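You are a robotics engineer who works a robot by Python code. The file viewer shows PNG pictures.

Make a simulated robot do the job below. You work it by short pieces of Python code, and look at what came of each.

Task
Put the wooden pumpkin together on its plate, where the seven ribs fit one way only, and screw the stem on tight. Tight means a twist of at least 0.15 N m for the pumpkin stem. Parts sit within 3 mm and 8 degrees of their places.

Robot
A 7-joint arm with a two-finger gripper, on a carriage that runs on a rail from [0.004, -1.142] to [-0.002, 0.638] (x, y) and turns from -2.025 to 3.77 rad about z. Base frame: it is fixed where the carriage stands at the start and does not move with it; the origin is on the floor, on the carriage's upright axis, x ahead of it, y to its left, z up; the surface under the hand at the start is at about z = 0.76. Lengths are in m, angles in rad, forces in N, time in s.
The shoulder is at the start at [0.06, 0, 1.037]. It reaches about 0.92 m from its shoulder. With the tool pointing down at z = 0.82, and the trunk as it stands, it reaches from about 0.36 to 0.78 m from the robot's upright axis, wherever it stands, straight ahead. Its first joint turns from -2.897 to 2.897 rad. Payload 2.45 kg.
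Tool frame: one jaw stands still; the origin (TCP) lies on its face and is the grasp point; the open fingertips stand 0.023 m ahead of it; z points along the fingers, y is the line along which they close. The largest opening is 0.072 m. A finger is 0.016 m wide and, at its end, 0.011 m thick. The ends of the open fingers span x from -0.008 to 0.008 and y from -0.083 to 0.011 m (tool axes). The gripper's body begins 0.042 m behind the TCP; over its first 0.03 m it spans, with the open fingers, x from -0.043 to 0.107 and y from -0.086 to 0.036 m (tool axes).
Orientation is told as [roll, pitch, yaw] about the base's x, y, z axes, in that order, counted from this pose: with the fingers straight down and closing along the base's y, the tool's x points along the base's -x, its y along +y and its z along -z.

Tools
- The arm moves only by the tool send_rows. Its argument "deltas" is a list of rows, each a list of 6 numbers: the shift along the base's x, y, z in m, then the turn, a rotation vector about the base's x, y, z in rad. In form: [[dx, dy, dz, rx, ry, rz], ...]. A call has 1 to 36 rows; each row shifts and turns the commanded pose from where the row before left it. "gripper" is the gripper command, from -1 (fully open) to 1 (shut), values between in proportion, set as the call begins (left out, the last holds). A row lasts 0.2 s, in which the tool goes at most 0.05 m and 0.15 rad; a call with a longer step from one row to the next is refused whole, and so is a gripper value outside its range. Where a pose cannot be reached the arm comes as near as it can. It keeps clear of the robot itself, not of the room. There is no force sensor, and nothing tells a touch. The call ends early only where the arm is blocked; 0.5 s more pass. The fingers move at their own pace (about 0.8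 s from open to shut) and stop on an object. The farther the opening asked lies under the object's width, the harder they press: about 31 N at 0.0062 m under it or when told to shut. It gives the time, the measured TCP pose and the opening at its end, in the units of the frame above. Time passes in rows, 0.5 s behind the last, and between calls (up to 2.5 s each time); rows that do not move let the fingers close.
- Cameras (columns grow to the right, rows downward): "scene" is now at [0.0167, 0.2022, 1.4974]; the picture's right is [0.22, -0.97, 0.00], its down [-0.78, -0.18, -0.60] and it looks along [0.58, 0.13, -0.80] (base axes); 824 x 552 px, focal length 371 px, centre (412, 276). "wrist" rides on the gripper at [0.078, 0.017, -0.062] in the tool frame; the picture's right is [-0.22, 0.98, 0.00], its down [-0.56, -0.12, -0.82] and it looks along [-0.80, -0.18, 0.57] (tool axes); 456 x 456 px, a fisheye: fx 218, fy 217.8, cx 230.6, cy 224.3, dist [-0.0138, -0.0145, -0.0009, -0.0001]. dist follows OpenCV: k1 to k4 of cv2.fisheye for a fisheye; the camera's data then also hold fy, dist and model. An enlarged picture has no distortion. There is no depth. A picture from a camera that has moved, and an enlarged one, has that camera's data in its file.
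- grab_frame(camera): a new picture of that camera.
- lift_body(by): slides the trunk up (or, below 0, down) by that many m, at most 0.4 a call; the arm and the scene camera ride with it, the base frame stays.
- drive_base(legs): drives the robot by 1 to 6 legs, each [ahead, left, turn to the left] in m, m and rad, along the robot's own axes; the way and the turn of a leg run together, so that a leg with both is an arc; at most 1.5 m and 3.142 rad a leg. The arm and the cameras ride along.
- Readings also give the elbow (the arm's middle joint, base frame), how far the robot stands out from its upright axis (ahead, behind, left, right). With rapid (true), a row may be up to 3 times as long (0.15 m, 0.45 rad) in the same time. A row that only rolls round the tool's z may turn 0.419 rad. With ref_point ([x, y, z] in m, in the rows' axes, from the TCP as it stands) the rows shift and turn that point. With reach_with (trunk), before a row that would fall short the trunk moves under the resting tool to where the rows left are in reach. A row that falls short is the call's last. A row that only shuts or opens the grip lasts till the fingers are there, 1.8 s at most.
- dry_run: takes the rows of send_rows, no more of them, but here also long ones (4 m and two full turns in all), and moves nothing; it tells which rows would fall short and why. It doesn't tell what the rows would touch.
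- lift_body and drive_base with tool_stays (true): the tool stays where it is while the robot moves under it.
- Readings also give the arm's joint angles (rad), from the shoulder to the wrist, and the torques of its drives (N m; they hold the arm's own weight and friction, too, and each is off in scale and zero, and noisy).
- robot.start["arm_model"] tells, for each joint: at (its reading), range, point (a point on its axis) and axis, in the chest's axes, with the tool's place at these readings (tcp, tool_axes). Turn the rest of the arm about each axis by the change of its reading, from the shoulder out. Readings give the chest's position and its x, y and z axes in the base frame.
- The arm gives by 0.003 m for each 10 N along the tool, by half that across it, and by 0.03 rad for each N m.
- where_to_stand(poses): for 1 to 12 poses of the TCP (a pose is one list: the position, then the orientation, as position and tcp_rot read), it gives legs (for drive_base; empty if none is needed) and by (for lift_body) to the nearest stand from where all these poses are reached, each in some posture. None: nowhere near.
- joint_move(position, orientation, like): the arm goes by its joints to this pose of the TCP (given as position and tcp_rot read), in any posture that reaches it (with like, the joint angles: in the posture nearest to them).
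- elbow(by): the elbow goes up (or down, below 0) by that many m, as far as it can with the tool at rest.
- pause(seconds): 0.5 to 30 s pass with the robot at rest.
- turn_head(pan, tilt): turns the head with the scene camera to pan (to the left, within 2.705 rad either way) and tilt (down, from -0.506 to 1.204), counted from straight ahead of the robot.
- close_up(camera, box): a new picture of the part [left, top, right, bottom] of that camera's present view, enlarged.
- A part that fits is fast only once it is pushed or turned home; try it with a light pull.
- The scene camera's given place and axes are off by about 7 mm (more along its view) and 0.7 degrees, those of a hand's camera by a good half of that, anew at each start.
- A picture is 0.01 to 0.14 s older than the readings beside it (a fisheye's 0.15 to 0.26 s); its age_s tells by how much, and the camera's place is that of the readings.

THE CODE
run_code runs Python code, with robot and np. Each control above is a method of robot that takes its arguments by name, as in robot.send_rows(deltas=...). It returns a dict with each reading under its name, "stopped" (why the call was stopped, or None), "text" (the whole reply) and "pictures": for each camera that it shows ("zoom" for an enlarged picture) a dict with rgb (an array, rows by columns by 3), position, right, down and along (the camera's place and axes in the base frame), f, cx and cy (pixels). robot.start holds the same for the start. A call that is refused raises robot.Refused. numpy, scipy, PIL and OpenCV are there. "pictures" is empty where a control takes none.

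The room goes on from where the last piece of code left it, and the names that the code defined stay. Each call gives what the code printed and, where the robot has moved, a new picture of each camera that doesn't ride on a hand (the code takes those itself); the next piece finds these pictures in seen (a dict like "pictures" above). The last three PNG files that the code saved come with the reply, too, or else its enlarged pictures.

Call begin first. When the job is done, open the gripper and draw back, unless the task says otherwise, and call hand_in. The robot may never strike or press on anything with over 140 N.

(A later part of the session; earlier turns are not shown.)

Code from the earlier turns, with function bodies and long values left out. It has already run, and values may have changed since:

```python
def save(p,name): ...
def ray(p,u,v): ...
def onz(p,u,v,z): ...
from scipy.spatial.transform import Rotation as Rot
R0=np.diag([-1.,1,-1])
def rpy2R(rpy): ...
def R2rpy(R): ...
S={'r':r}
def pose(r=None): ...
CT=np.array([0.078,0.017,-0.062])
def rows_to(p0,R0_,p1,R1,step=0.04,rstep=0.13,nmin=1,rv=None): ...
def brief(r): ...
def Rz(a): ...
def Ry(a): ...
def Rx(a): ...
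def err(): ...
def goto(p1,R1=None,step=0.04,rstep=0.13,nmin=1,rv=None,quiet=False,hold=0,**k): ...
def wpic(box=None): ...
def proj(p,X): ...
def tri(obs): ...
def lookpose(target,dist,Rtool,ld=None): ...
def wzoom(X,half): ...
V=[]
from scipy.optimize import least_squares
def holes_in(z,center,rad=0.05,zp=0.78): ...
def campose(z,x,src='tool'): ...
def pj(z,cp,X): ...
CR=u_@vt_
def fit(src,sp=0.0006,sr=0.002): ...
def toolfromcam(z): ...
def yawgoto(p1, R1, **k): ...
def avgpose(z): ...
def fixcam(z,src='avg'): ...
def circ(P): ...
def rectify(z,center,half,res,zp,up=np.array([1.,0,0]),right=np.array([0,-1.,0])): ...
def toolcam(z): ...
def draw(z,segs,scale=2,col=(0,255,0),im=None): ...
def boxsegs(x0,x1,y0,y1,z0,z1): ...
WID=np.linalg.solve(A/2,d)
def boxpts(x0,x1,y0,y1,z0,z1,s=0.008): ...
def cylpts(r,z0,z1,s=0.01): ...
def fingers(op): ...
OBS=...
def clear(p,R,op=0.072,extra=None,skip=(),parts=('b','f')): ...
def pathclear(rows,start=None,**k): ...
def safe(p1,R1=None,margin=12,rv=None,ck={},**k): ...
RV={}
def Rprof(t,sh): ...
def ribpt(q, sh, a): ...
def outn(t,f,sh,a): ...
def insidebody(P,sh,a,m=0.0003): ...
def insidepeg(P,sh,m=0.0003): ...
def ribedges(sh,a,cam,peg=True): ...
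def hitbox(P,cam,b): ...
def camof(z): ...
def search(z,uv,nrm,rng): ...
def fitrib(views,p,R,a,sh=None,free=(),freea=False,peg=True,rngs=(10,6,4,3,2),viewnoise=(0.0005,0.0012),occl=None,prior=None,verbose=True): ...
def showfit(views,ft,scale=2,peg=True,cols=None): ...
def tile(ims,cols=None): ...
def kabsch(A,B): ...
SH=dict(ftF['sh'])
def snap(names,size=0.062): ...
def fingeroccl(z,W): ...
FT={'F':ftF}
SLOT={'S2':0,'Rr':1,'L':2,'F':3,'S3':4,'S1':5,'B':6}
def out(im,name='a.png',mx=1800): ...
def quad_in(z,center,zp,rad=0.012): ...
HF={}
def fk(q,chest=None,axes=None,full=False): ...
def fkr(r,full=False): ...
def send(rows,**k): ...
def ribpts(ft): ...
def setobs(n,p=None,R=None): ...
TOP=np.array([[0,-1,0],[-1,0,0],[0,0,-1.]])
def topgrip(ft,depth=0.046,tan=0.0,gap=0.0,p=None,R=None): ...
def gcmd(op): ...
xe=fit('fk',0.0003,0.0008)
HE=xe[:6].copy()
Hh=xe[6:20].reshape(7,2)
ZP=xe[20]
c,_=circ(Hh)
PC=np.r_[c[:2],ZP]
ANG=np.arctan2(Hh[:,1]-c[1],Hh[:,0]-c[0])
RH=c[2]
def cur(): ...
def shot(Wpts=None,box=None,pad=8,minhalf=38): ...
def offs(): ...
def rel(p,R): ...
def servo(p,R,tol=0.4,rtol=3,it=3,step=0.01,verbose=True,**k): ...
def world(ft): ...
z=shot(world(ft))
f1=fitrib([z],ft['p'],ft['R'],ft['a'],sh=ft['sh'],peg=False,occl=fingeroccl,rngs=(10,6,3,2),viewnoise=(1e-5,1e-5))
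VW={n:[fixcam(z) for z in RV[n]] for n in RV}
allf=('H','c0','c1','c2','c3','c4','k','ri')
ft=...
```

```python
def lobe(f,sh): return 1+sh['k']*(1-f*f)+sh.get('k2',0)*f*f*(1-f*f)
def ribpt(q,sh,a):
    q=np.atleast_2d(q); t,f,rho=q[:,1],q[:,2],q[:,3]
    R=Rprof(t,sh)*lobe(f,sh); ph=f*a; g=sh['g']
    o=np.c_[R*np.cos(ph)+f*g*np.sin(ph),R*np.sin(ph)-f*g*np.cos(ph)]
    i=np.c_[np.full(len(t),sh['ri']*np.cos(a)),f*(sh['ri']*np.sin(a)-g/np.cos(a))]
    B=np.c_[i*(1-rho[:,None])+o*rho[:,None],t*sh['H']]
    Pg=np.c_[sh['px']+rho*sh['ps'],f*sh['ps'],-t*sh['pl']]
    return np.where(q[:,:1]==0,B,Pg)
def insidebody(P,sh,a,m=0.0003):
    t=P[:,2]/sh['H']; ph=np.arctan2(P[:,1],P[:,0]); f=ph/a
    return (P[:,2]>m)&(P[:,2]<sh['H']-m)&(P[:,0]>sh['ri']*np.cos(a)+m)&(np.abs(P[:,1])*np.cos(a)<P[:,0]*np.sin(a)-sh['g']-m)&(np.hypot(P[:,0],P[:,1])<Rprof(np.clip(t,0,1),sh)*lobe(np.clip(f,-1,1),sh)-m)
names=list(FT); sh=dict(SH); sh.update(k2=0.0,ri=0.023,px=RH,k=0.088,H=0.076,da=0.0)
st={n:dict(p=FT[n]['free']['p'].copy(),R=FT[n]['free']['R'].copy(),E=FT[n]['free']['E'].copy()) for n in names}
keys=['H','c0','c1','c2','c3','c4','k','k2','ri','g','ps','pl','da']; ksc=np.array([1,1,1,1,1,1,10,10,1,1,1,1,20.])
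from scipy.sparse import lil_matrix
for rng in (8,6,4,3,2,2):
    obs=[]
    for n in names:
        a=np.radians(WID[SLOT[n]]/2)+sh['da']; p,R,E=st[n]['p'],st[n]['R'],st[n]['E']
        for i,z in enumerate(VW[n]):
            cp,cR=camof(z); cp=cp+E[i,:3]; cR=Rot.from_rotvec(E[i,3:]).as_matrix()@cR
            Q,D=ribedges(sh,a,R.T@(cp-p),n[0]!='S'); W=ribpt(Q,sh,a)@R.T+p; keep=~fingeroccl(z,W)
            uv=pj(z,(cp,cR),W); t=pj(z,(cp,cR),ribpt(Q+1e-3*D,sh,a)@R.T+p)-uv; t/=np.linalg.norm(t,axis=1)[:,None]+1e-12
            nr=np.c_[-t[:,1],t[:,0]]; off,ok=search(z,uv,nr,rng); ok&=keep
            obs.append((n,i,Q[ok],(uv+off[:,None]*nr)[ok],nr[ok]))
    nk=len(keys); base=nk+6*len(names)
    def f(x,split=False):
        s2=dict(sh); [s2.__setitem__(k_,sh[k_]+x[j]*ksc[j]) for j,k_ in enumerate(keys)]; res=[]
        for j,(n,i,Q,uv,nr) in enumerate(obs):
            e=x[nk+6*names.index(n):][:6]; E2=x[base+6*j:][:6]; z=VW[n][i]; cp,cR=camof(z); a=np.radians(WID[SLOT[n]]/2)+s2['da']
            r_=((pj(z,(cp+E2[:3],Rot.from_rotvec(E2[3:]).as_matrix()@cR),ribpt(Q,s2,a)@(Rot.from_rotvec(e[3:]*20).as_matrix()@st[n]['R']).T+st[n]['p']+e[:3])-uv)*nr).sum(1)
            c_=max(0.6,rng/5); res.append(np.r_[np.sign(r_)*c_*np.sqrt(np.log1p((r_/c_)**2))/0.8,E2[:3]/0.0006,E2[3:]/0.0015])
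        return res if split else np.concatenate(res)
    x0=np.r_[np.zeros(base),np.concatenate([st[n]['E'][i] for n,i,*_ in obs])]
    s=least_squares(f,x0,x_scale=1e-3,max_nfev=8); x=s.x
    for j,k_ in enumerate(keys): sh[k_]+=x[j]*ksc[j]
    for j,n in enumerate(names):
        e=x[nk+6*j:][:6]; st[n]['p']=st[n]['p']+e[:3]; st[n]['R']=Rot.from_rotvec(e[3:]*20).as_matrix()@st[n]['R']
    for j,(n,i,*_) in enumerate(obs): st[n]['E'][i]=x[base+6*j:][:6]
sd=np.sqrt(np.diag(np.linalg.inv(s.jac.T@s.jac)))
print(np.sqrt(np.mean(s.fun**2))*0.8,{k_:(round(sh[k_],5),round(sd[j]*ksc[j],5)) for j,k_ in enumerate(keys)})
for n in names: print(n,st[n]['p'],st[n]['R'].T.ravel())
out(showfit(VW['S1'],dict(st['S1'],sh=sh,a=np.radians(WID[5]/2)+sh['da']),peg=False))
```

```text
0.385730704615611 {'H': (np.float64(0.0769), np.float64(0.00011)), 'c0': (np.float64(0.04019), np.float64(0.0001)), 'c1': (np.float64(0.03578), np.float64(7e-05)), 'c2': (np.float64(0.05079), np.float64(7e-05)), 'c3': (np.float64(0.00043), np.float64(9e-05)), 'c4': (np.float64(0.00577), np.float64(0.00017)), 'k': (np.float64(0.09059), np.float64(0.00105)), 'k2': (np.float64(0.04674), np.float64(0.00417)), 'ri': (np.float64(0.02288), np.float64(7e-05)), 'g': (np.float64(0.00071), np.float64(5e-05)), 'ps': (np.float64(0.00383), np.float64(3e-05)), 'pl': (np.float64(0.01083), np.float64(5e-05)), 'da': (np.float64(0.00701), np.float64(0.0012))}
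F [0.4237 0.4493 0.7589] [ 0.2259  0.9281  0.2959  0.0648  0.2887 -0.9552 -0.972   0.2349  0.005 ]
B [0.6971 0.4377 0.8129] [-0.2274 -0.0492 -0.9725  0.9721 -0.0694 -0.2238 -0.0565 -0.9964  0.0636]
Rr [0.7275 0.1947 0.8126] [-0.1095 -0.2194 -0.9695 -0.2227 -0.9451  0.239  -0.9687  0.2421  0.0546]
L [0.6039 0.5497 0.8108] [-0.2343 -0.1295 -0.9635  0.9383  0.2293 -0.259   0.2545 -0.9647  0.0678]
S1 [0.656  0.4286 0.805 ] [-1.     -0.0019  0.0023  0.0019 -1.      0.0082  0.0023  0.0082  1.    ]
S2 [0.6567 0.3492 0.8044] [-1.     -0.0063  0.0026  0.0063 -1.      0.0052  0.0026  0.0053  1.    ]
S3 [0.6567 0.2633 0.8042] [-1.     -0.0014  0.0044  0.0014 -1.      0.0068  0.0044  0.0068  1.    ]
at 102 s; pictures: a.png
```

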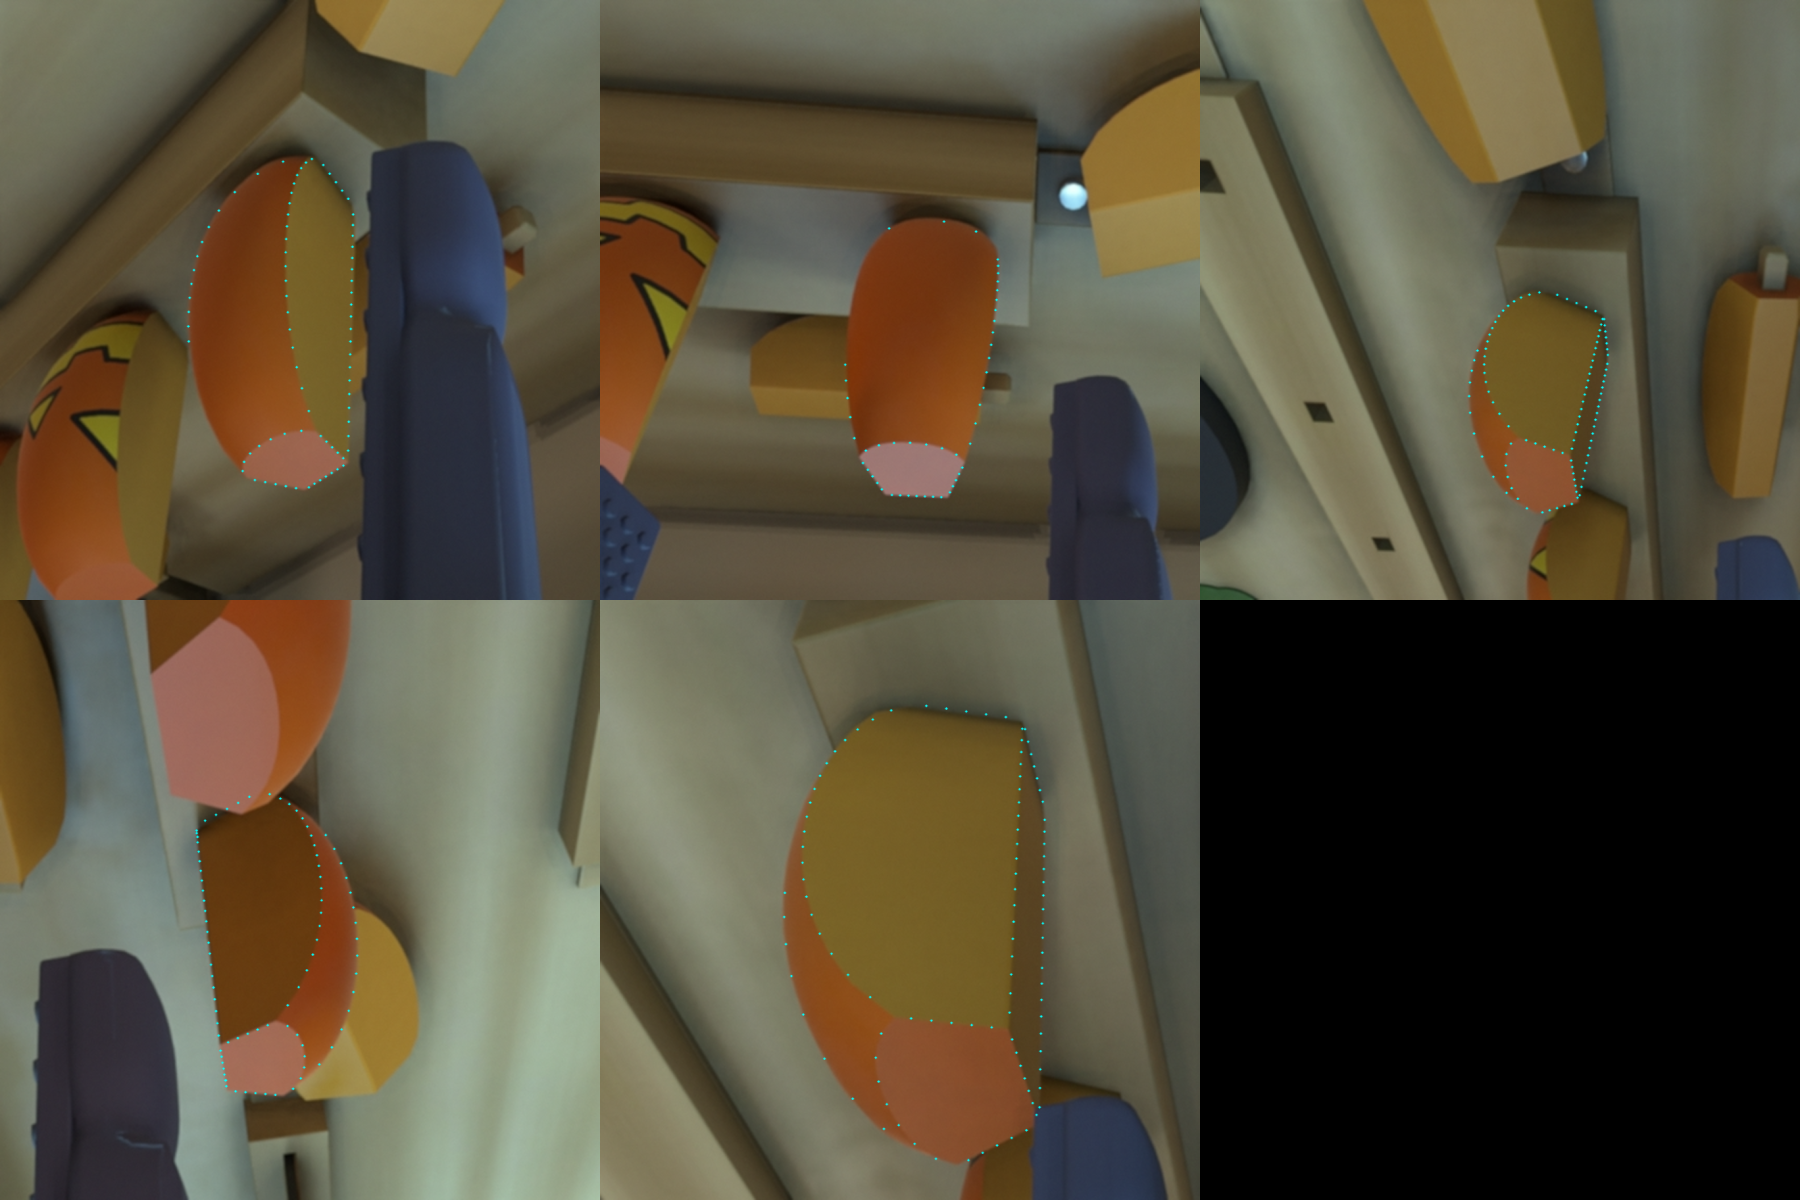

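```python
SH=dict(sh); ZT=0.760; OBS['table']=(0.26,0.85,-1,1.5,0.70,ZT)
for n in names:
    FT[n]=dict(p=st[n]['p'],R=st[n]['R'],a=np.radians(WID[SLOT[n]]/2)+sh['da'],sh=SH)
    if n[0]=='S':
        m=np.array([0.035,0,0.045]); FT[n]['p']=st[n]['p']+st[n]['R']@m-Rz(np.pi)@m; FT[n]['R']=Rz(np.pi)
    setobs(n)
OBS['rackB']=(0.605,0.646,0.24,0.455,ZT,0.805)
ft=FT['S1']; print(ft['p'])
pg,Rg=topgrip(ft,gap=0.003)
servo(pg+[0,0,0.055],Rg)
pc,Rc=S['cmd']; goto(pc+[0,0,-0.055],step=0.01,hold=2); print(rel(pg,Rg))
z=shot(world(ft))
f1=fitrib([z],ft['p'],ft['R'],ft['a'],sh=ft['sh'],peg=False,occl=fingeroccl,rngs=(8,5,3,2),viewnoise=(1e-5,1e-5))
def intool(f):
    p,R=cur(); return R.T@(f['p']-p),R.T@f['R']
def desc(f):
    pt,Rt_=intool(f); xi=f['sh']['ri']*np.cos(f['a'])
    print('inner top',(pt+Rt_@[xi,0,f['sh']['H']])*1000,'inner bottom',(pt+Rt_@[xi,0,0])*1000,'peg tip',(pt+Rt_@[RH,0,-f['sh']['pl']])*1000,'rot mrad',Rot.from_matrix(Rt_@TOP).as_rotvec()*1000)
desc(f1); out(showfit([z],f1,peg=False))
```

```text
[0.6561 0.4289 0.8051]
   servo [-0.1898 -0.1699 -0.859 ] [-1.0322  0.126  -0.4371]
   servo [-0.1661 -0.2337 -0.859 ] [-1.0321  0.126  -0.5371]
   servo [-0.1783 -0.2784  0.324 ] [-0.8593  0.2594 -0.5146]
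t 105.6 p [0.6385, 0.4277, 0.8584] rpy [0.001, -0.003, -1.573] op 0.0522 q [-0.709, 1.072, -0.611, 1.321, 0.363, 1.117, 1.225] stop None
  err mm,rad [-0.193   0.1018 -0.139 ] [-0.0065 -0.0006 -0.0051]
(array([0.5228, 0.4231, 0.0832]), array([ 0.0093, -0.3219, -0.2508]))
n 29 rms 0.47 width 40.92 +-  {} sd mm [0.12 0.56 0.32] rad [0.0047 0.0033 0.0128]
inner top [  0.3306  -1.2488 -22.8866] inner bottom [ 0.3002 -5.1705 53.9092] peg tip [  0.4683 -16.8439  64.1619] rot mrad [51.0174 -0.7899 15.4671]
at 106 s; pictures: scene, a.png
```

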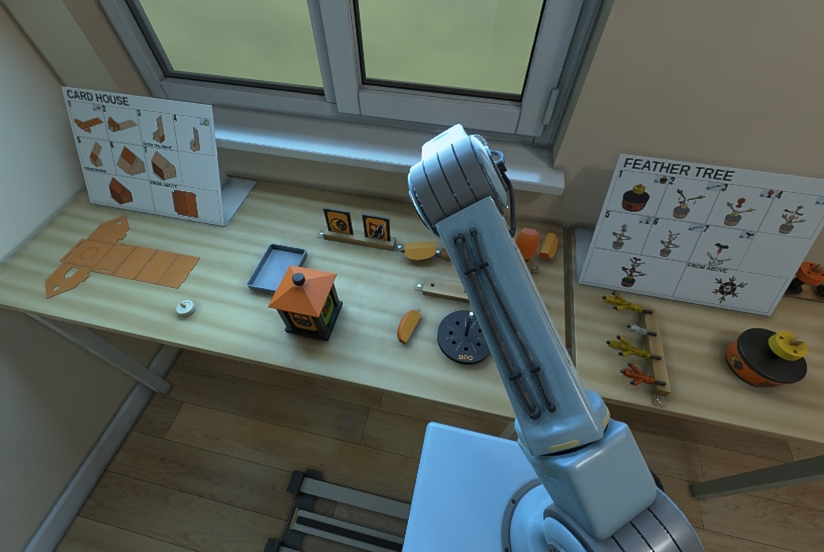

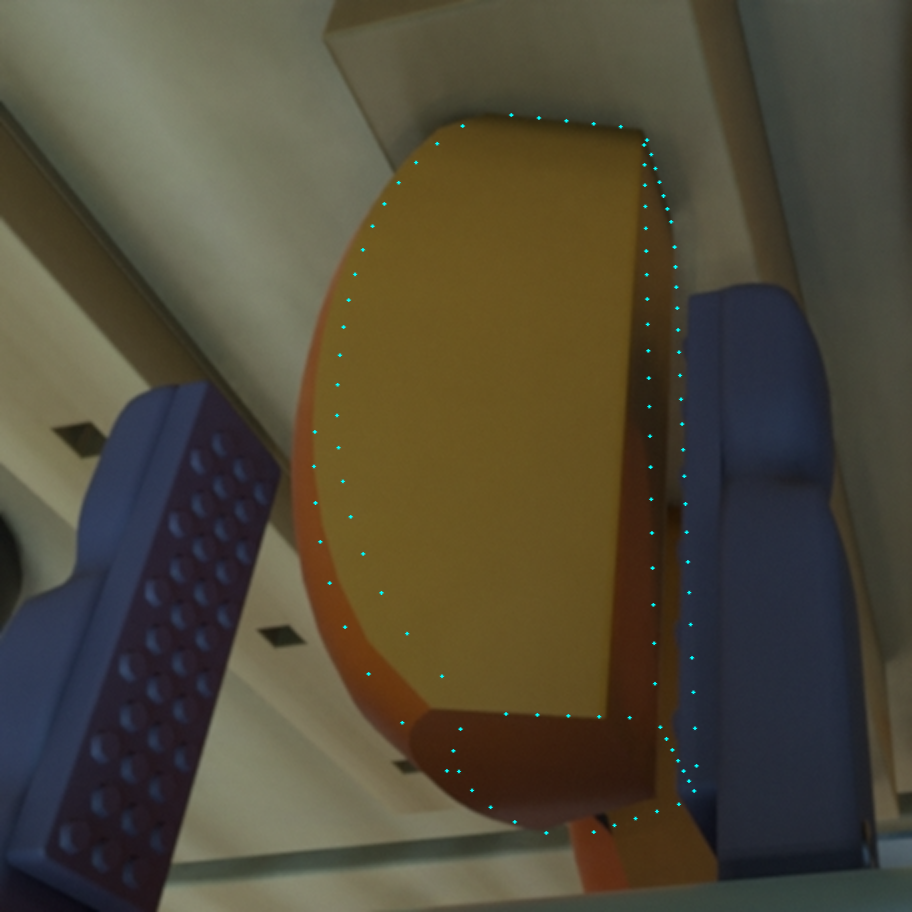

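```python
def edgescore(z,f,peg,occl):
    cp,cR=camof(z); Q,D=ribedges(f['sh'],f['a'],f['R'].T@(cp-f['p']),peg); W=ribpt(Q,f['sh'],f['a'])@f['R'].T+f['p']
    keep=~occl(z,W) if occl else np.ones(len(Q),bool)
    uv=pj(z,(cp,cR),W); t=pj(z,(cp,cR),ribpt(Q+1e-3*D,f['sh'],f['a'])@f['R'].T+f['p'])-uv; t/=np.linalg.norm(t,axis=1)[:,None]+1e-12
    off,ok=search(z,uv,np.c_[-t[:,1],t[:,0]],2); return int((ok&keep&(np.abs(off)<1.0)).sum()),int(keep.sum())
def robustfit(z,ft,peg=True,occl=fingeroccl,prior=None,tries=((0,0,0),(2,0,0),(-2,0,0),(0,2,0),(0,-2,0)),rngs=(20,12,8,5,3,2)):
    best=None; Rt_=z['avg'][1]
    for d in tries:
        f=fitrib([z],ft['p']+Rt_@np.array(d)/1000,ft['R'],ft['a'],sh=ft['sh'],peg=peg,occl=occl,rngs=rngs,viewnoise=(1e-5,1e-5),prior=prior,verbose=False)
        f['score']=edgescore(z,f,peg,occl)
        if best is None or f['score'][0]>best['score'][0]: best=f
        if f['score'][0]>0.8*f['score'][1]: break
    print('score',best['score'],'rms',round(best['rms'],2)); return best
desc(ft)
f1=robustfit(z,ft,peg=False); desc(f1); out(np.hstack([showfit([z],ft,peg=False),showfit([z],f1,peg=False)]))
```

```text
inner top [ -0.4238  -3.5153 -22.9179] inner bottom [-0.4245 -3.54   53.9779] peg tip [ -0.4274 -14.6802  64.8089] rot mrad [ 0.3219 -0.0093 -0.2508]
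score (62, 78) rms 0.4
inner top [  0.9165  -4.8856 -22.8456] inner bottom [ 0.2165 -5.1773 54.0464] peg tip [  0.09  -16.355  64.838] rot mrad [ 3.8049 -9.0992 -2.5146]
at 106 s; pictures: a.png
```

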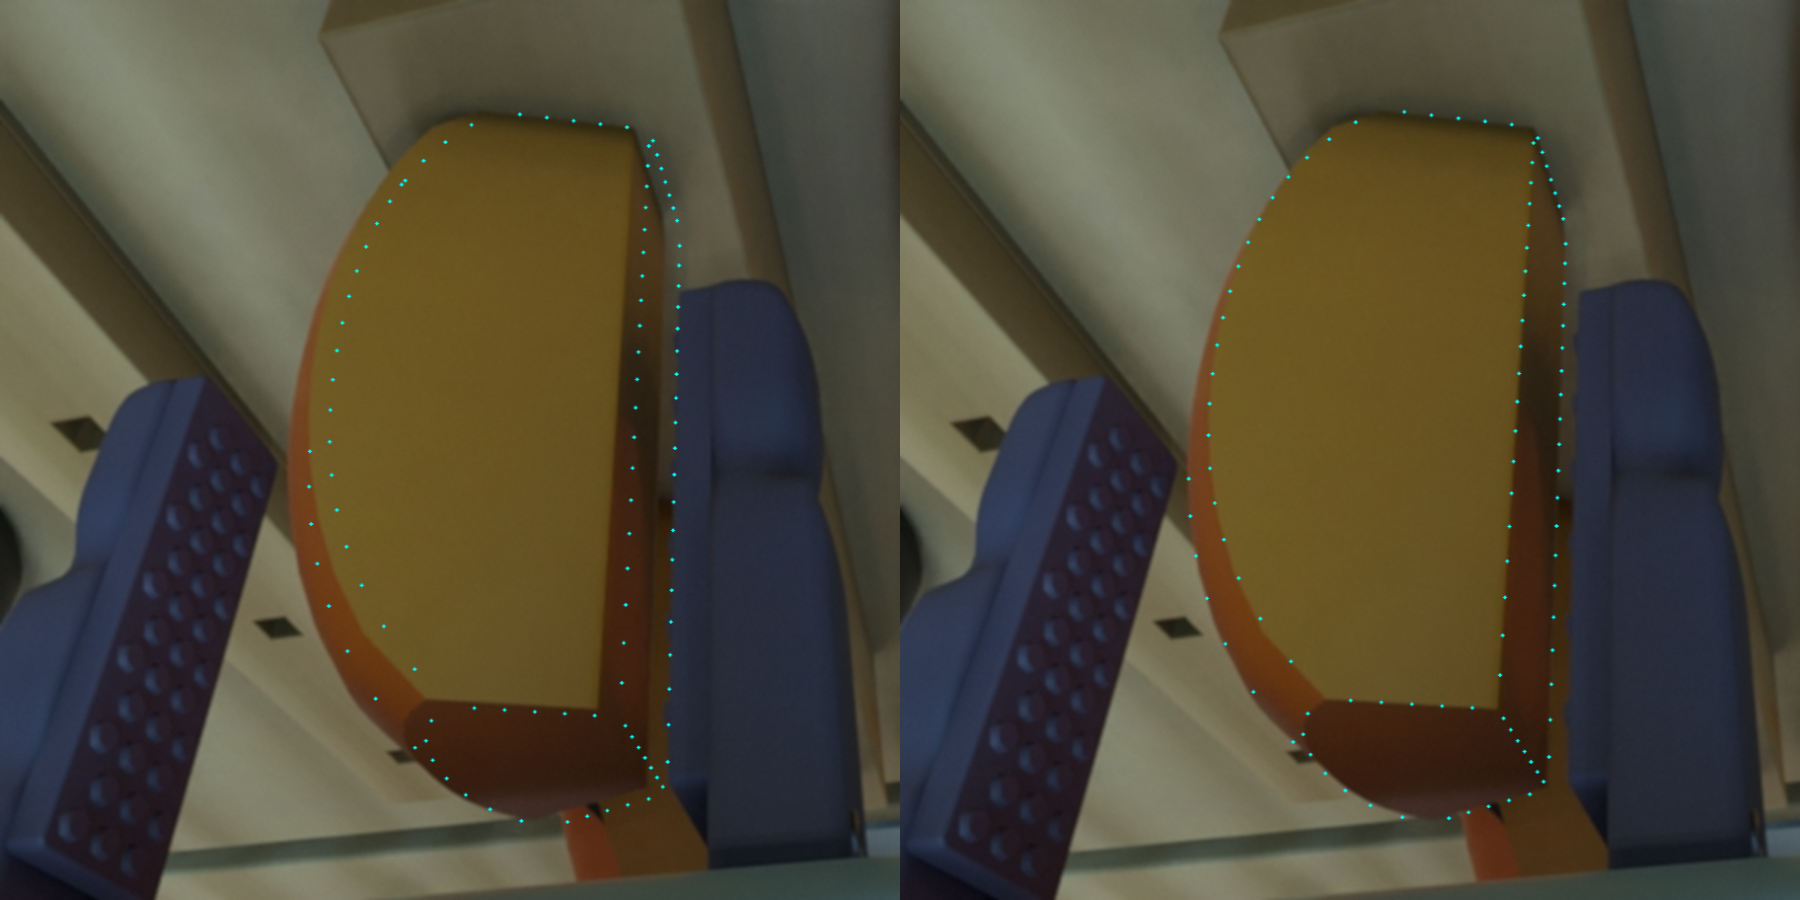

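```python
def mv(d,step=0.005,hold=2,tool=False,**k):
    pc,Rc=S['cmd']; d=np.array(d,float)
    if tool: d=Rc@d
    return goto(pc+d,step=step,hold=hold,quiet=True,**k)
def grip(g,n=5): 
    r=send([[0.]*6]*n,gripper=g); print('opening',r['opening']); return r
p0_=cur()
mv([0.0005,-0.0043,0],tool=True); print(rel(*p0_))
grip(gcmd(0.039),3)
z=shot(world(ft)); f2=robustfit(z,f1,peg=False); desc(f2)
grip(1.0); print(rel(*p0_))
z2=shot(world(ft)); f3=robustfit(z2,f2,peg=False); desc(f3); out(np.hstack([showfit([z],f2,peg=False),showfit([z2],f3,peg=False)]))
```

```text
(array([-4.8385,  0.1265, -0.735 ]), array([-1.7222,  1.6569, -1.5653]))
opening 0.0389
score (46, 60) rms 0.46
inner top [  0.7935   0.2664 -22.8195] inner bottom [-0.3681 -0.4377 54.0643] peg tip [ -0.5305 -11.6732  64.7953] rot mrad [  9.1571 -15.1078   0.0463]
opening 0.0333
(array([-4.3822,  0.0835, -0.2784]), array([-1.2918,  1.722 , -1.8773]))
score (47, 60) rms 0.46
inner top [  0.7753   0.5583 -23.0227] inner bottom [-0.3598  0.2491 53.8641] peg tip [ -0.5192 -10.9311  64.6527] rot mrad [  4.0211 -14.7621   0.0165]
at 109 s; pictures: scene, a.png
```

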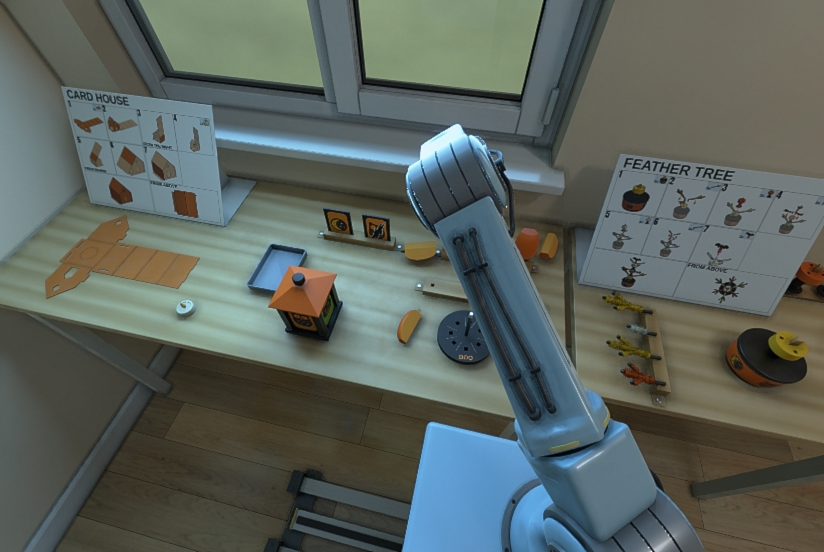

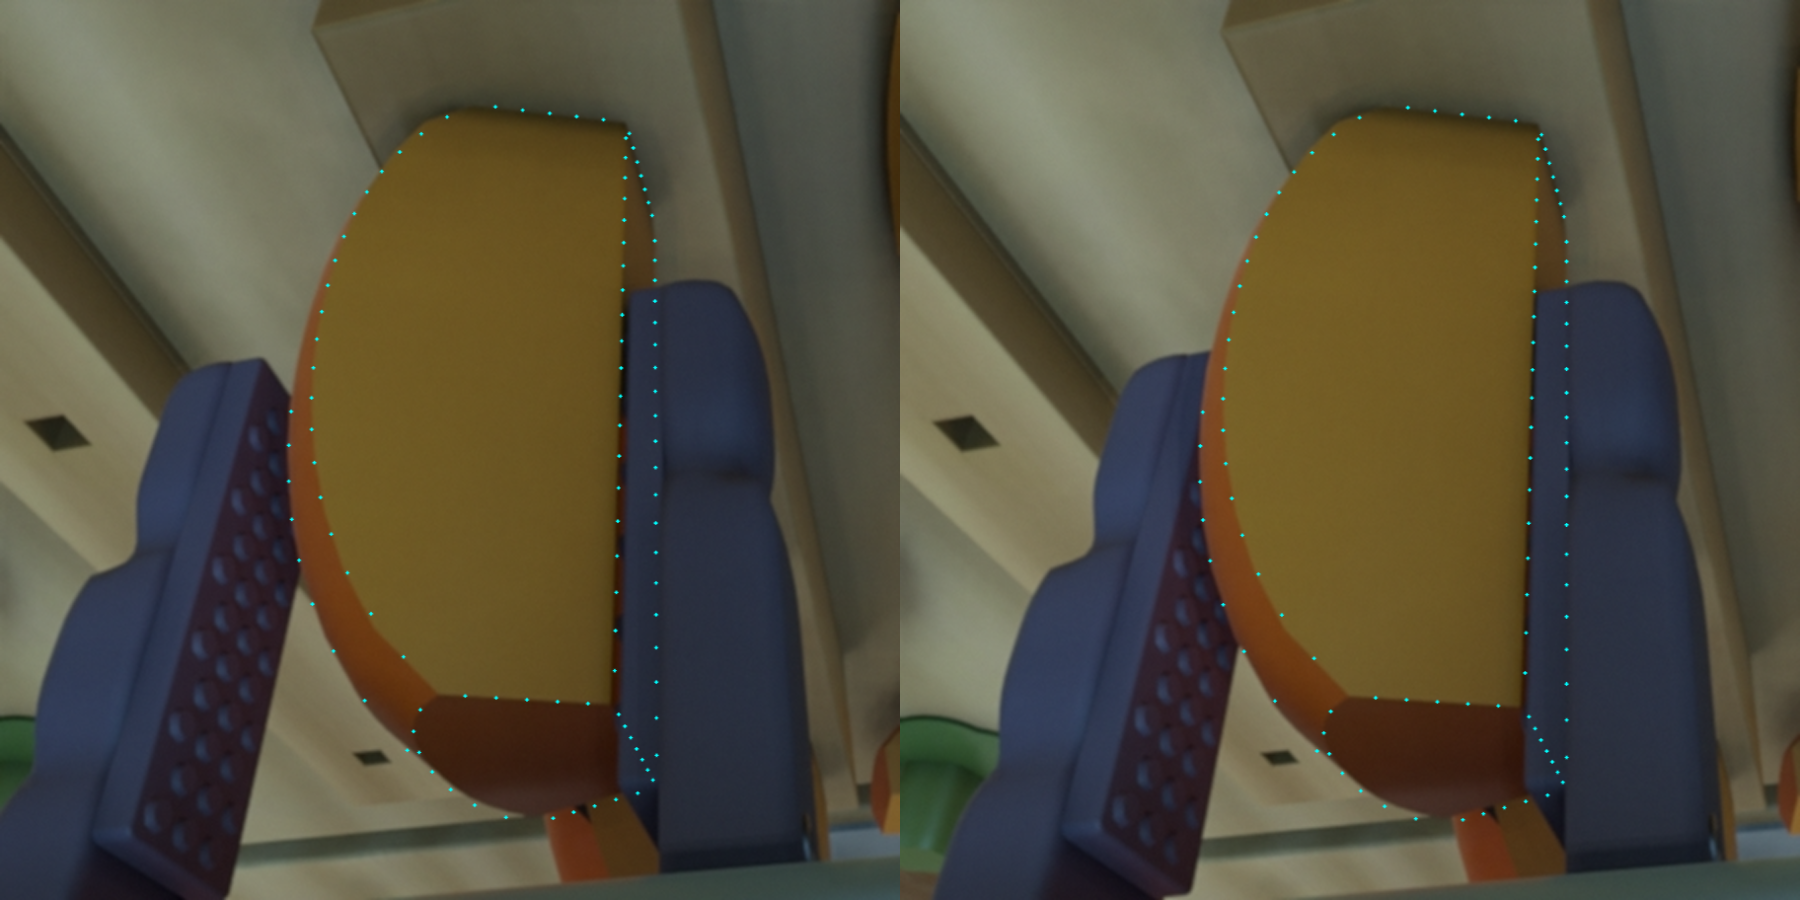

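```python
HELD={}
def hold(n,f):
    pt,Rt_=intool(f); HELD.update(n=n,pt=pt,Rt=Rt_); OBS.pop(n,None)
def heldft():
    p,R=cur(); ft=FT[HELD['n']]; return dict(p=p+R@HELD['pt'],R=R@HELD['Rt'],a=ft['a'],sh=ft['sh'])
def heldpts(): return ribpts(FT[HELD['n']])@HELD['Rt'].T+HELD['pt']
def toolfor(p,R):
    Rt_=R@HELD['Rt'].T; return np.array(p)-Rt_@HELD['pt'],Rt_
def slotpose(i,dz=0,dr=0):
    R=Rz(ANG[i]); return PC+[0,0,dz]+R@[dr,0,0],R
hold('S1',f3)
mv([0,0,0.02],step=0.005,hold=0); mv([0,0,0.06],step=0.02)
print(S['r']['opening'])
pt_,Rt_=toolfor(*slotpose(5,0.105))
ck=dict(op=0.034,extra=heldpts())
safe([0.52,0.42,0.945],ck=ck)
safe(pt_,Rt_,ck=ck,hold=2)
z=shot(world(heldft())); f=robustfit(z,heldft()); desc(f); out(showfit([z],f))
```

```text
0.0333
  clear {'S2': 39.7, 'rackB': 69.9, 'L': 82.0, 'sill': 89.7}
t 112.5 p [0.5194, 0.4215, 0.9454] rpy [0.001, -0.003, -1.573] op 0.0333 q [-0.937, 0.735, -0.702, 1.789, 0.347, 0.99, 1.25] stop None
  err mm,rad [-0.6  1.5  0.4] [-0.0065 -0.0006 -0.0051]
  clear {'rod': 23.3, 'S2': 92.5, 'plate': 93.5, 'rackF': 98.1}
t 115.3 p [0.3949, 0.3866, 0.938] rpy [0.0, 0.015, -3.068] op 0.0333 q [-1.379, 0.763, -1.157, 2.241, 0.766, 0.969, 2.339] stop None
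  err mm,rad [-0.5266  0.3741  1.7843] [ 0.004   0.0001 -0.0056]
score (50, 61) rms 0.41
inner top [  0.878    0.6292 -23.1677] inner bottom [-0.418   0.2592 53.7164] peg tip [ -0.4595 -10.9286  64.4981] rot mrad [  4.705  -16.8844  12.6276]
at 115 s; pictures: scene, a.png
```

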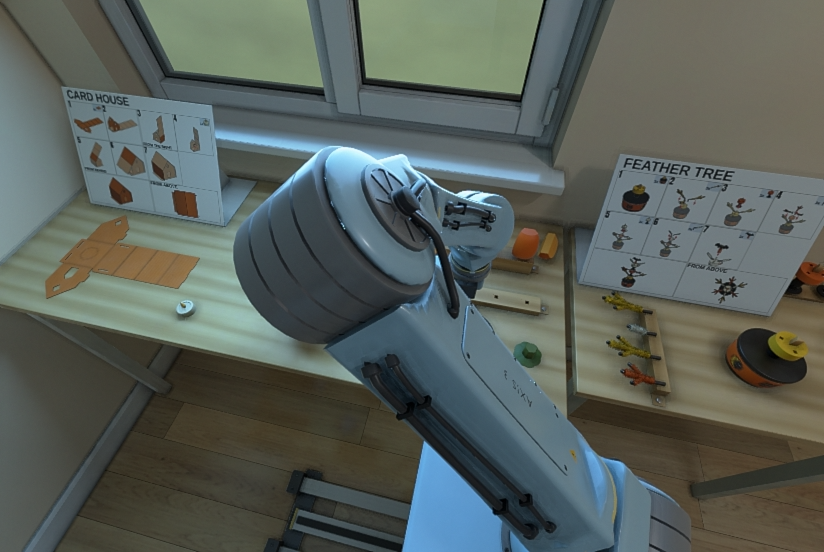

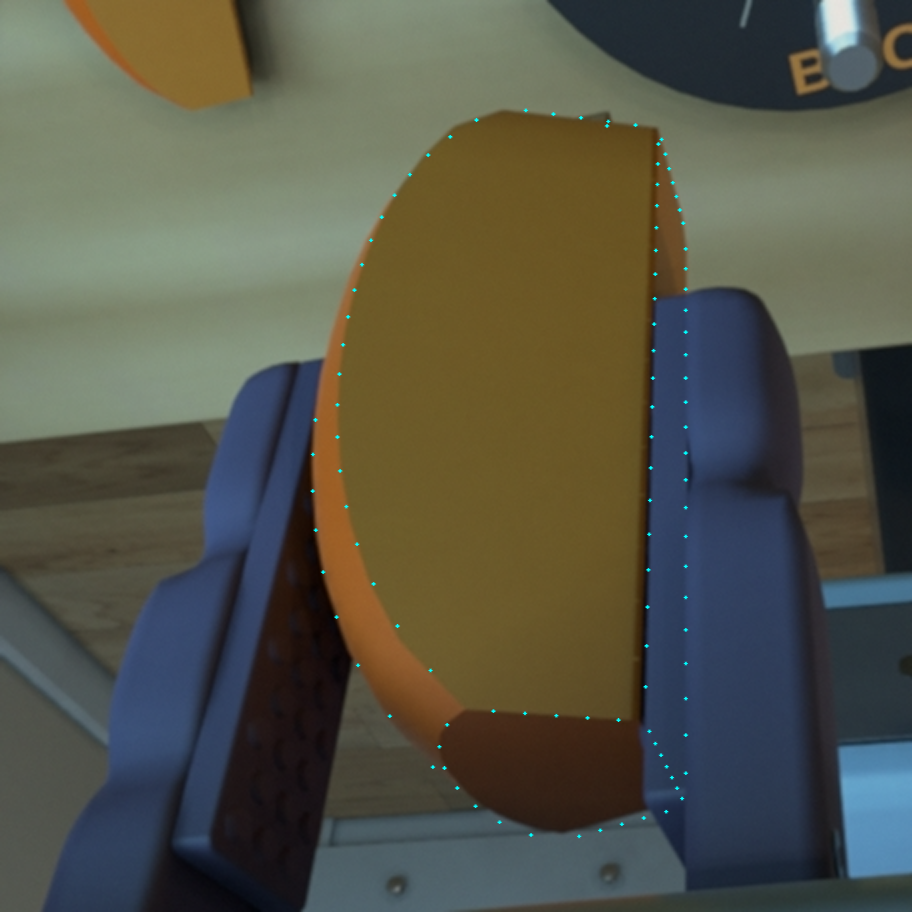

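```python
zh=dict(z); zh['avg']=z2['avg']; p_,Rc=campose(zh,HE,'avg'); zh['position']=p_; zh['right'],zh['down'],zh['along']=Rc.T; zh['clean']=True
def occ2(z,W): return fingeroccl(z,W)|((W[:,2]<0.8075)&(not z.get('clean',False)))
pr=lambda p,R,a,s:Rot.from_matrix(R@Rz(np.pi).T).as_rotvec()/np.array([0.002,0.002,0.005])
ft=FT['S1']
f4=fitrib([VW['S1'][4],zh],f3['p'],f3['R'],ft['a'],sh=SH,free=('H','g','c0','c1','c2','c3','c4','k','ri'),freea=False,peg=False,occl=occ2,prior=pr,viewnoise=(0.0003,0.0005),rngs=(8,6,4,3,2,2))
print(f4['p'],f4['R'],f4['E']*1000)
out(showfit([VW['S1'][4],zh],f4,peg=False))
f5=fitrib(VW['S1'][:5]+[zh],f3['p'],f3['R'],ft['a'],sh=SH,free=('H','g','c0','c1','c2','c3','c4','k','ri'),freea=False,peg=False,occl=occ2,prior=pr,viewnoise=(0.0005,0.001),rngs=(8,6,4,3,2,2))
print(f5['p'],f5['R'],f5['E']*1000)
```

```text
n 138 rms 0.38 width 40.92 +-  {'H': np.float64(0.0777), 'g': np.float64(0.00134), 'c0': np.float64(0.04405), 'c1': np.float64(0.03841), 'c2': np.float64(0.05384), 'c3': np.float64(0.00098), 'c4': np.float64(0.00562), 'k': np.float64(0.09128), 'ri': np.float64(0.0254)} sd mm [2.23 0.67 1.2 ] rad [0.0019 0.001  0.003 ]
[0.6572 0.4269 0.8022] [[-1.     -0.0008 -0.0007]
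 [ 0.0008 -1.      0.0002]
 [-0.0007  0.0002  1.    ]] [[ 0.058   0.1643 -0.0098  0.0567 -0.0291 -0.0246]
 [-0.0586 -0.1642  0.0099 -0.0165  0.0602  0.0308]]
n 384 rms 0.31 width 40.92 +-  {'H': np.float64(0.07597), 'g': np.float64(0.00143), 'c0': np.float64(0.0438), 'c1': np.float64(0.03775), 'c2': np.float64(0.0528), 'c3': np.float64(0.00124), 'c4': np.float64(0.00492), 'k': np.float64(0.09034), 'ri': np.float64(0.02505)} sd mm [2.19 0.28 0.48] rad [0.0013 0.0009 0.0019]
[0.6579 0.4291 0.8056] [[-1.      0.0028  0.0006]
 [-0.0028 -1.      0.0024]
 [ 0.0006  0.0024  1.    ]] [[ 0.027  -0.0437 -0.0782  0.051  -0.0764 -0.1981]
 [ 0.2528 -0.9335  0.314  -0.3619 -0.3184 -0.5952]
 [-0.0114  0.5431  0.0765  0.4771  0.0329 -0.1101]
 [-1.2681  0.1705  0.1166  0.2157  0.5413  0.9533]
 [ 0.5873  0.3549 -0.8987  0.5101 -0.0848  0.1977]
 [ 0.4148 -0.0919  0.4702  0.0091 -0.034   0.2537]]
at 115 s; pictures: a.png
```

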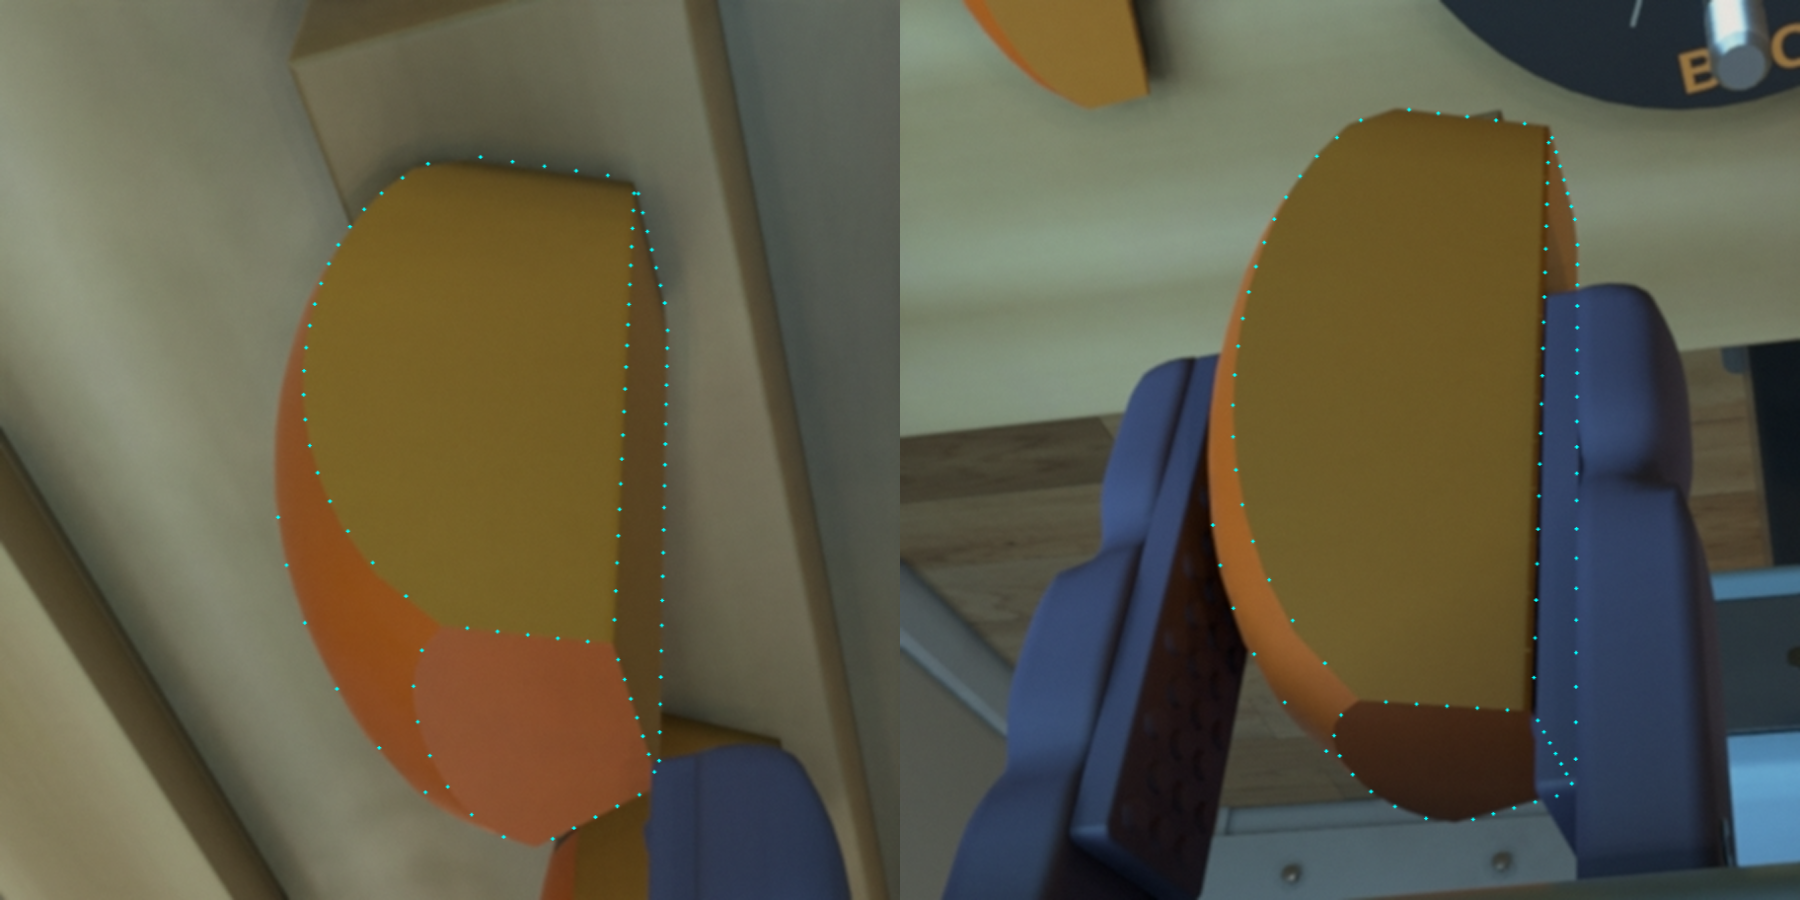

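```python
zin=z
def sshot(Wpts,pad=6):
    s=robot.grab_frame(camera='scene')['pictures']['scene']; uv=proj(s,Wpts); lo=uv.min(0)-pad;hi=uv.max(0)+pad; c_=(lo+hi)/2
    hh=max(46,(hi[1]-lo[1])/2,(hi[0]-lo[0])/2/1.4928); hw=hh*1.4928
    b=[int(c_[0]-hw),int(c_[1]-hh),int(c_[0]+hw),int(c_[1]+hh)]
    z=robot.close_up(camera='scene',box=b)['pictures']['zoom']; z['avg']=cur(); z['op']=S['r']['opening']; z['chest']=(np.array(S['r']['chest position']),np.array(S['r']['chest axes'])); return z
SV=[]
ck=dict(op=0.034,extra=heldpts())
safe([0.42,0.42,1.08],ck=ck)
Tl=Ry(0.45)
safe([0.42,0.40,1.16],Rz(-1.57)@R0,ck=ck)
for pos,yaw in(([0.40,0.42,1.16],-1.57),([0.40,0.42,1.16],0),([0.40,0.42,1.16],1.57),([0.46,0.52,1.06],1.57),([0.46,0.52,1.06],2.6)):
    safe(pos,Tl@Rz(yaw)@R0,ck=ck,hold=3); SV.append(sshot(world(heldft())))
out(tile([z['rgb'] for z in SV],3))
```

```text
clear {'rod': 36.7, 'plate': 111.5, 'F': 119.8, 'table': 129.5}
t 116.7 p [0.4188, 0.4207, 1.0807] rpy [0.002, 0.014, -3.066] op 0.0333 q [-1.536, 0.618, -1.384, 1.948, 0.288, 1.354, 2.567] stop None
  err mm,rad [-1.2  0.7  0.7] [ 0.002   0.0009 -0.0036]
  clear {'rod': 162.8, 'S2': 231.0, 'lantern': 232.2, 'F': 233.8}
t 119.6 p [0.4198, 0.4005, 1.1616] rpy [-0.004, -0.001, -1.57] op 0.0333 q [-1.351, 0.258, -1.005, 1.806, -0.176, 1.429, 1.435] stop None
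  err mm,rad [-0.2  0.5  1.6] [-0.001  0.004 -0.   ]
  clear {'rod': 230.9, 'wall': 257.1, 'lantern': 290.6, 'S2': 290.7}
t 121.3 p [0.3995, 0.4207, 1.1605] rpy [-0.45, 0.0, -1.576] op 0.0333 q [-1.098, 0.412, -0.829, 1.642, -0.288, 2.058, 1.072] stop None
  err mm,rad [-0.5  0.7  0.5] [-0.0003  0.     -0.0059]
  clear {'rod': 236.6, 'wall': 257.1, 'lantern': 291.6, 'S2': 310.4}
t 124.5 p [0.3994, 0.4203, 1.1604] rpy [-0.003, 0.445, -0.003] op 0.0333 q [-0.815, 0.335, -0.417, 1.646, -0.351, 1.972, -0.307] stop None
  err mm,rad [-0.6  0.3  0.4] [-0.0027 -0.005  -0.0017]
  clear {'rod': 233.4, 'wall': 257.1, 'lantern': 285.4, 'S2': 293.6}
t 127.8 p [0.3995, 0.4201, 1.1598] rpy [0.452, -0.002, 1.566] op 0.0333 q [-0.572, 0.314, -0.096, 1.646, -0.396, 1.936, -1.766] stop None
  err mm,rad [-0.5  0.1 -0.2] [ 0.0024  0.002  -0.0041]
  clear {'lantern': 145.8, 'wall': 197.2, 'rod': 199.1, 'cards': 201.4}
t 129.4 p [0.4587, 0.5182, 1.0605] rpy [0.448, -0.002, 1.565] op 0.0333 q [-0.656, 0.642, -0.094, 1.412, -0.26, 1.787, -1.639] stop None
  err mm,rad [-1.3 -1.8  0.5] [ 0.0023 -0.002  -0.0051]
  clear {'lantern': 140.8, 'wall': 197.1, 'cards': 201.3, 'S2': 201.9}
t 131.6 p [0.4603, 0.5209, 1.0593] rpy [0.241, -0.383, 2.552] op 0.0333 q [-0.48, 0.649, 0.197, 1.407, -0.386, 1.752, -2.529] stop None
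  err mm,rad [ 0.3  0.9 -0.7] [ 0.0029 -0.0007 -0.0017]
at 132 s; pictures: scene, a.png
```

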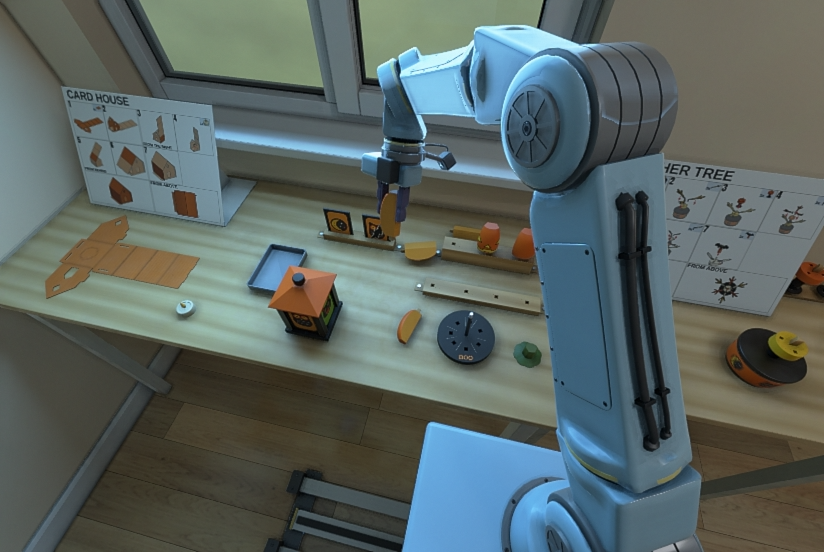

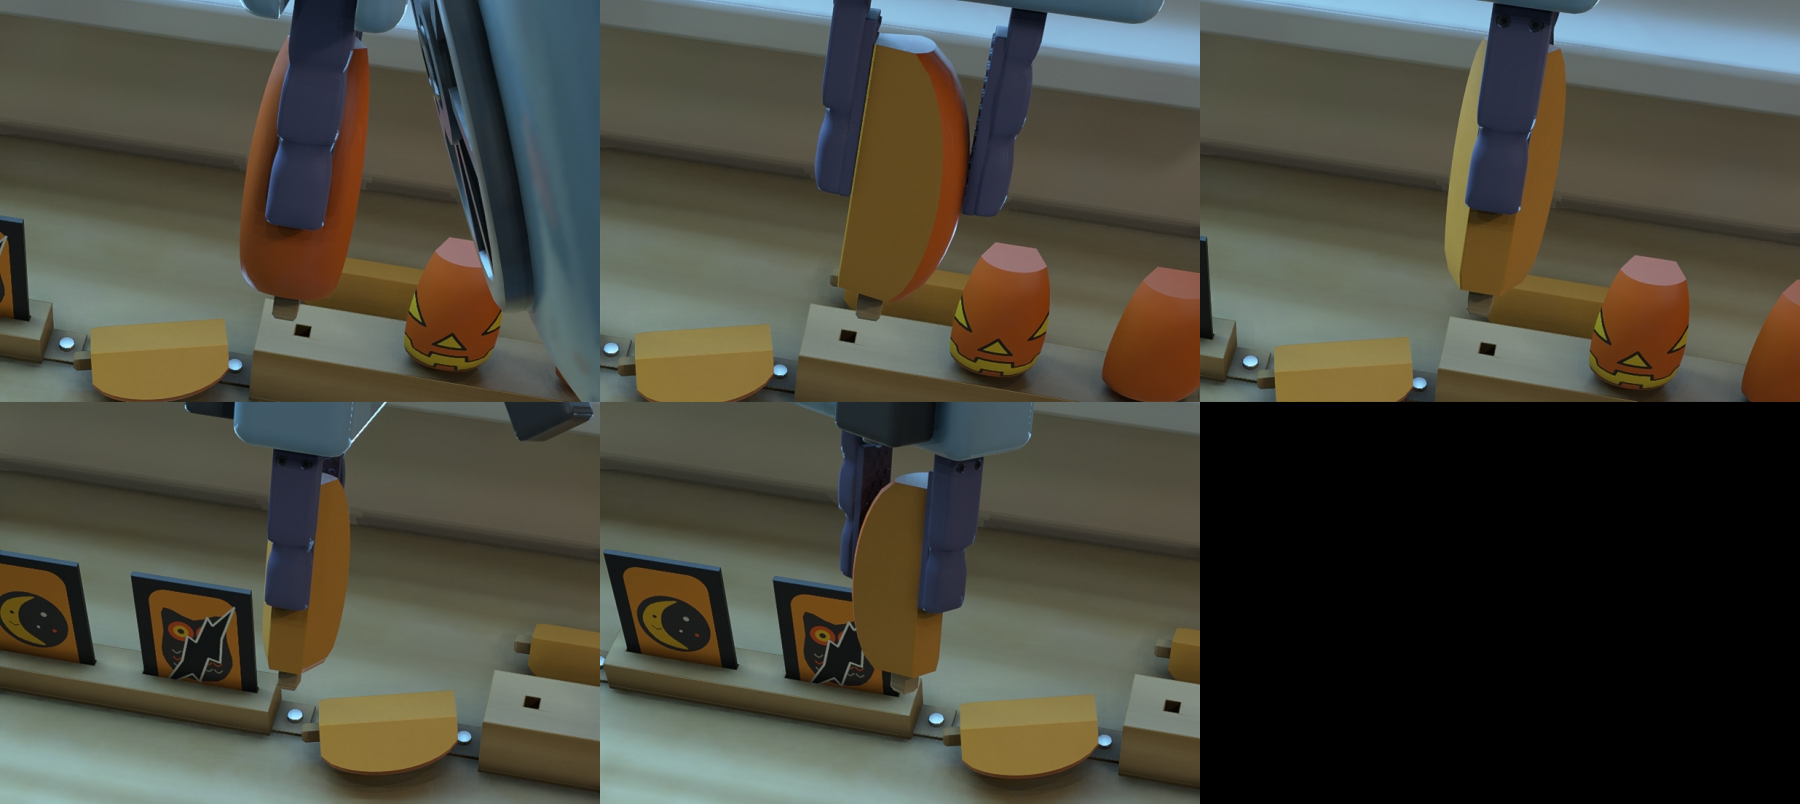

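```python
def sbox(b):
    z=robot.close_up(camera='scene',box=b)['pictures']['zoom']; z['avg']=cur(); z['op']=S['r']['opening']; return z
zp1=sbox([400,290,538,382]); zp2=sbox([412,250,550,342])
SE=np.zeros(6)
def scenecam(z,se=None):
    se=SE if se is None else se
    if 'raw' not in z: z['raw']=camof(z)
    p,Rc=z['raw']; u_,s_,vt_=np.linalg.svd(Rc); Rc=u_@vt_
    return p+Rc@se[:3],Rc@Rot.from_rotvec(se[3:]).as_matrix()
def fixs(z,se=None):
    p,Rc=scenecam(z,se); o=dict(z); o['position']=p; o['right'],o['down'],o['along']=Rc.T; return o
PTS=[]
hs=holes_in(zp1,PC+[0.01,0,0],zp=ZP); off=np.array([0.010,0.001])
for h in hs:
    i=int(np.argmin(np.linalg.norm(Hh+off-h['X'][:2],axis=1))); print(i,(h['X'][:2]-Hh[i])*1000); PTS.append((zp1,np.r_[Hh[i],ZP],h['uv'],0.5))
for n in HF:
    q=quad_in(zp2,HF[n]+[0.01,0,0],0.7795,0.014); print(n,q)
    if q: PTS.append((zp2,HF[n],proj(zp2,q[0])[0],1.5))
def fs(se): return np.concatenate([(pj(z,scenecam(z,se),X)[0]-uv)/s_ for z,X,uv,s_ in PTS]+[se[:3]/0.006,se[3:]/0.01])
s=least_squares(fs,np.zeros(6),x_scale=1e-3); SE=s.x; print(SE,np.round(s.fun,1))
def totool(z,camp):
    p,R=z['avg']; o=dict(z); o['position']=R.T@(camp[0]-p); o['right'],o['down'],o['along']=(R.T@camp[1]).T; o['avg']=(np.zeros(3),np.eye(3)); return o
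def occT(z,W):
    cam=np.array(z['position']); op=z['op']
    return hitbox(W,cam,(-.0098,.0098,-.0002,.0135,-.045,.024))|hitbox(W,cam,(-.0098,.0098,-op-.0145,-op-.0003,-.045,.024))|hitbox(W,cam,(-.043,.026,-.09,.04,-.1,-.040))
TV=[totool(z,scenecam(z)) for z in SV]
g=dict(p=HELD['pt'],R=HELD['Rt'],a=FT['S1']['a'],sh=SH)
out(showfit(TV,g,scale=1,cols=3))
```

```text
0 [11.0536  0.732 ]
1 [11.3774  0.3499]
6 [11.1711  1.1476]
5 [11.6834  1.3519]
2 [12.1109  0.4   ]
4 [12.1708  1.2159]
h1 (array([0.5211, 0.4609, 0.7795]), (9.5, 9.5, 0.0))
h2 (array([0.5211, 0.3807, 0.7795]), (9.2, 9.4, 0.0))
h3 (array([0.5215, 0.3105, 0.7795]), (9.2, 9.4, 0.0))
h4 (array([0.5218, 0.2403, 0.7795]), (9.1, 9.2, 0.0))
[-0.0038  0.0094  0.0039 -0.0018  0.0045  0.0006] [ 0.3 -0.7 -0.6 -0.5  0.5 -0.5  0.4  0.8 -1.1  1.  -0.2  1.2  0.6 -0.9 -0.  -1.3  1.2 -0.6  0.5 -0.8 -0.6  1.6  0.7 -0.2  0.5  0.1]
at 132 s; pictures: a.png
```

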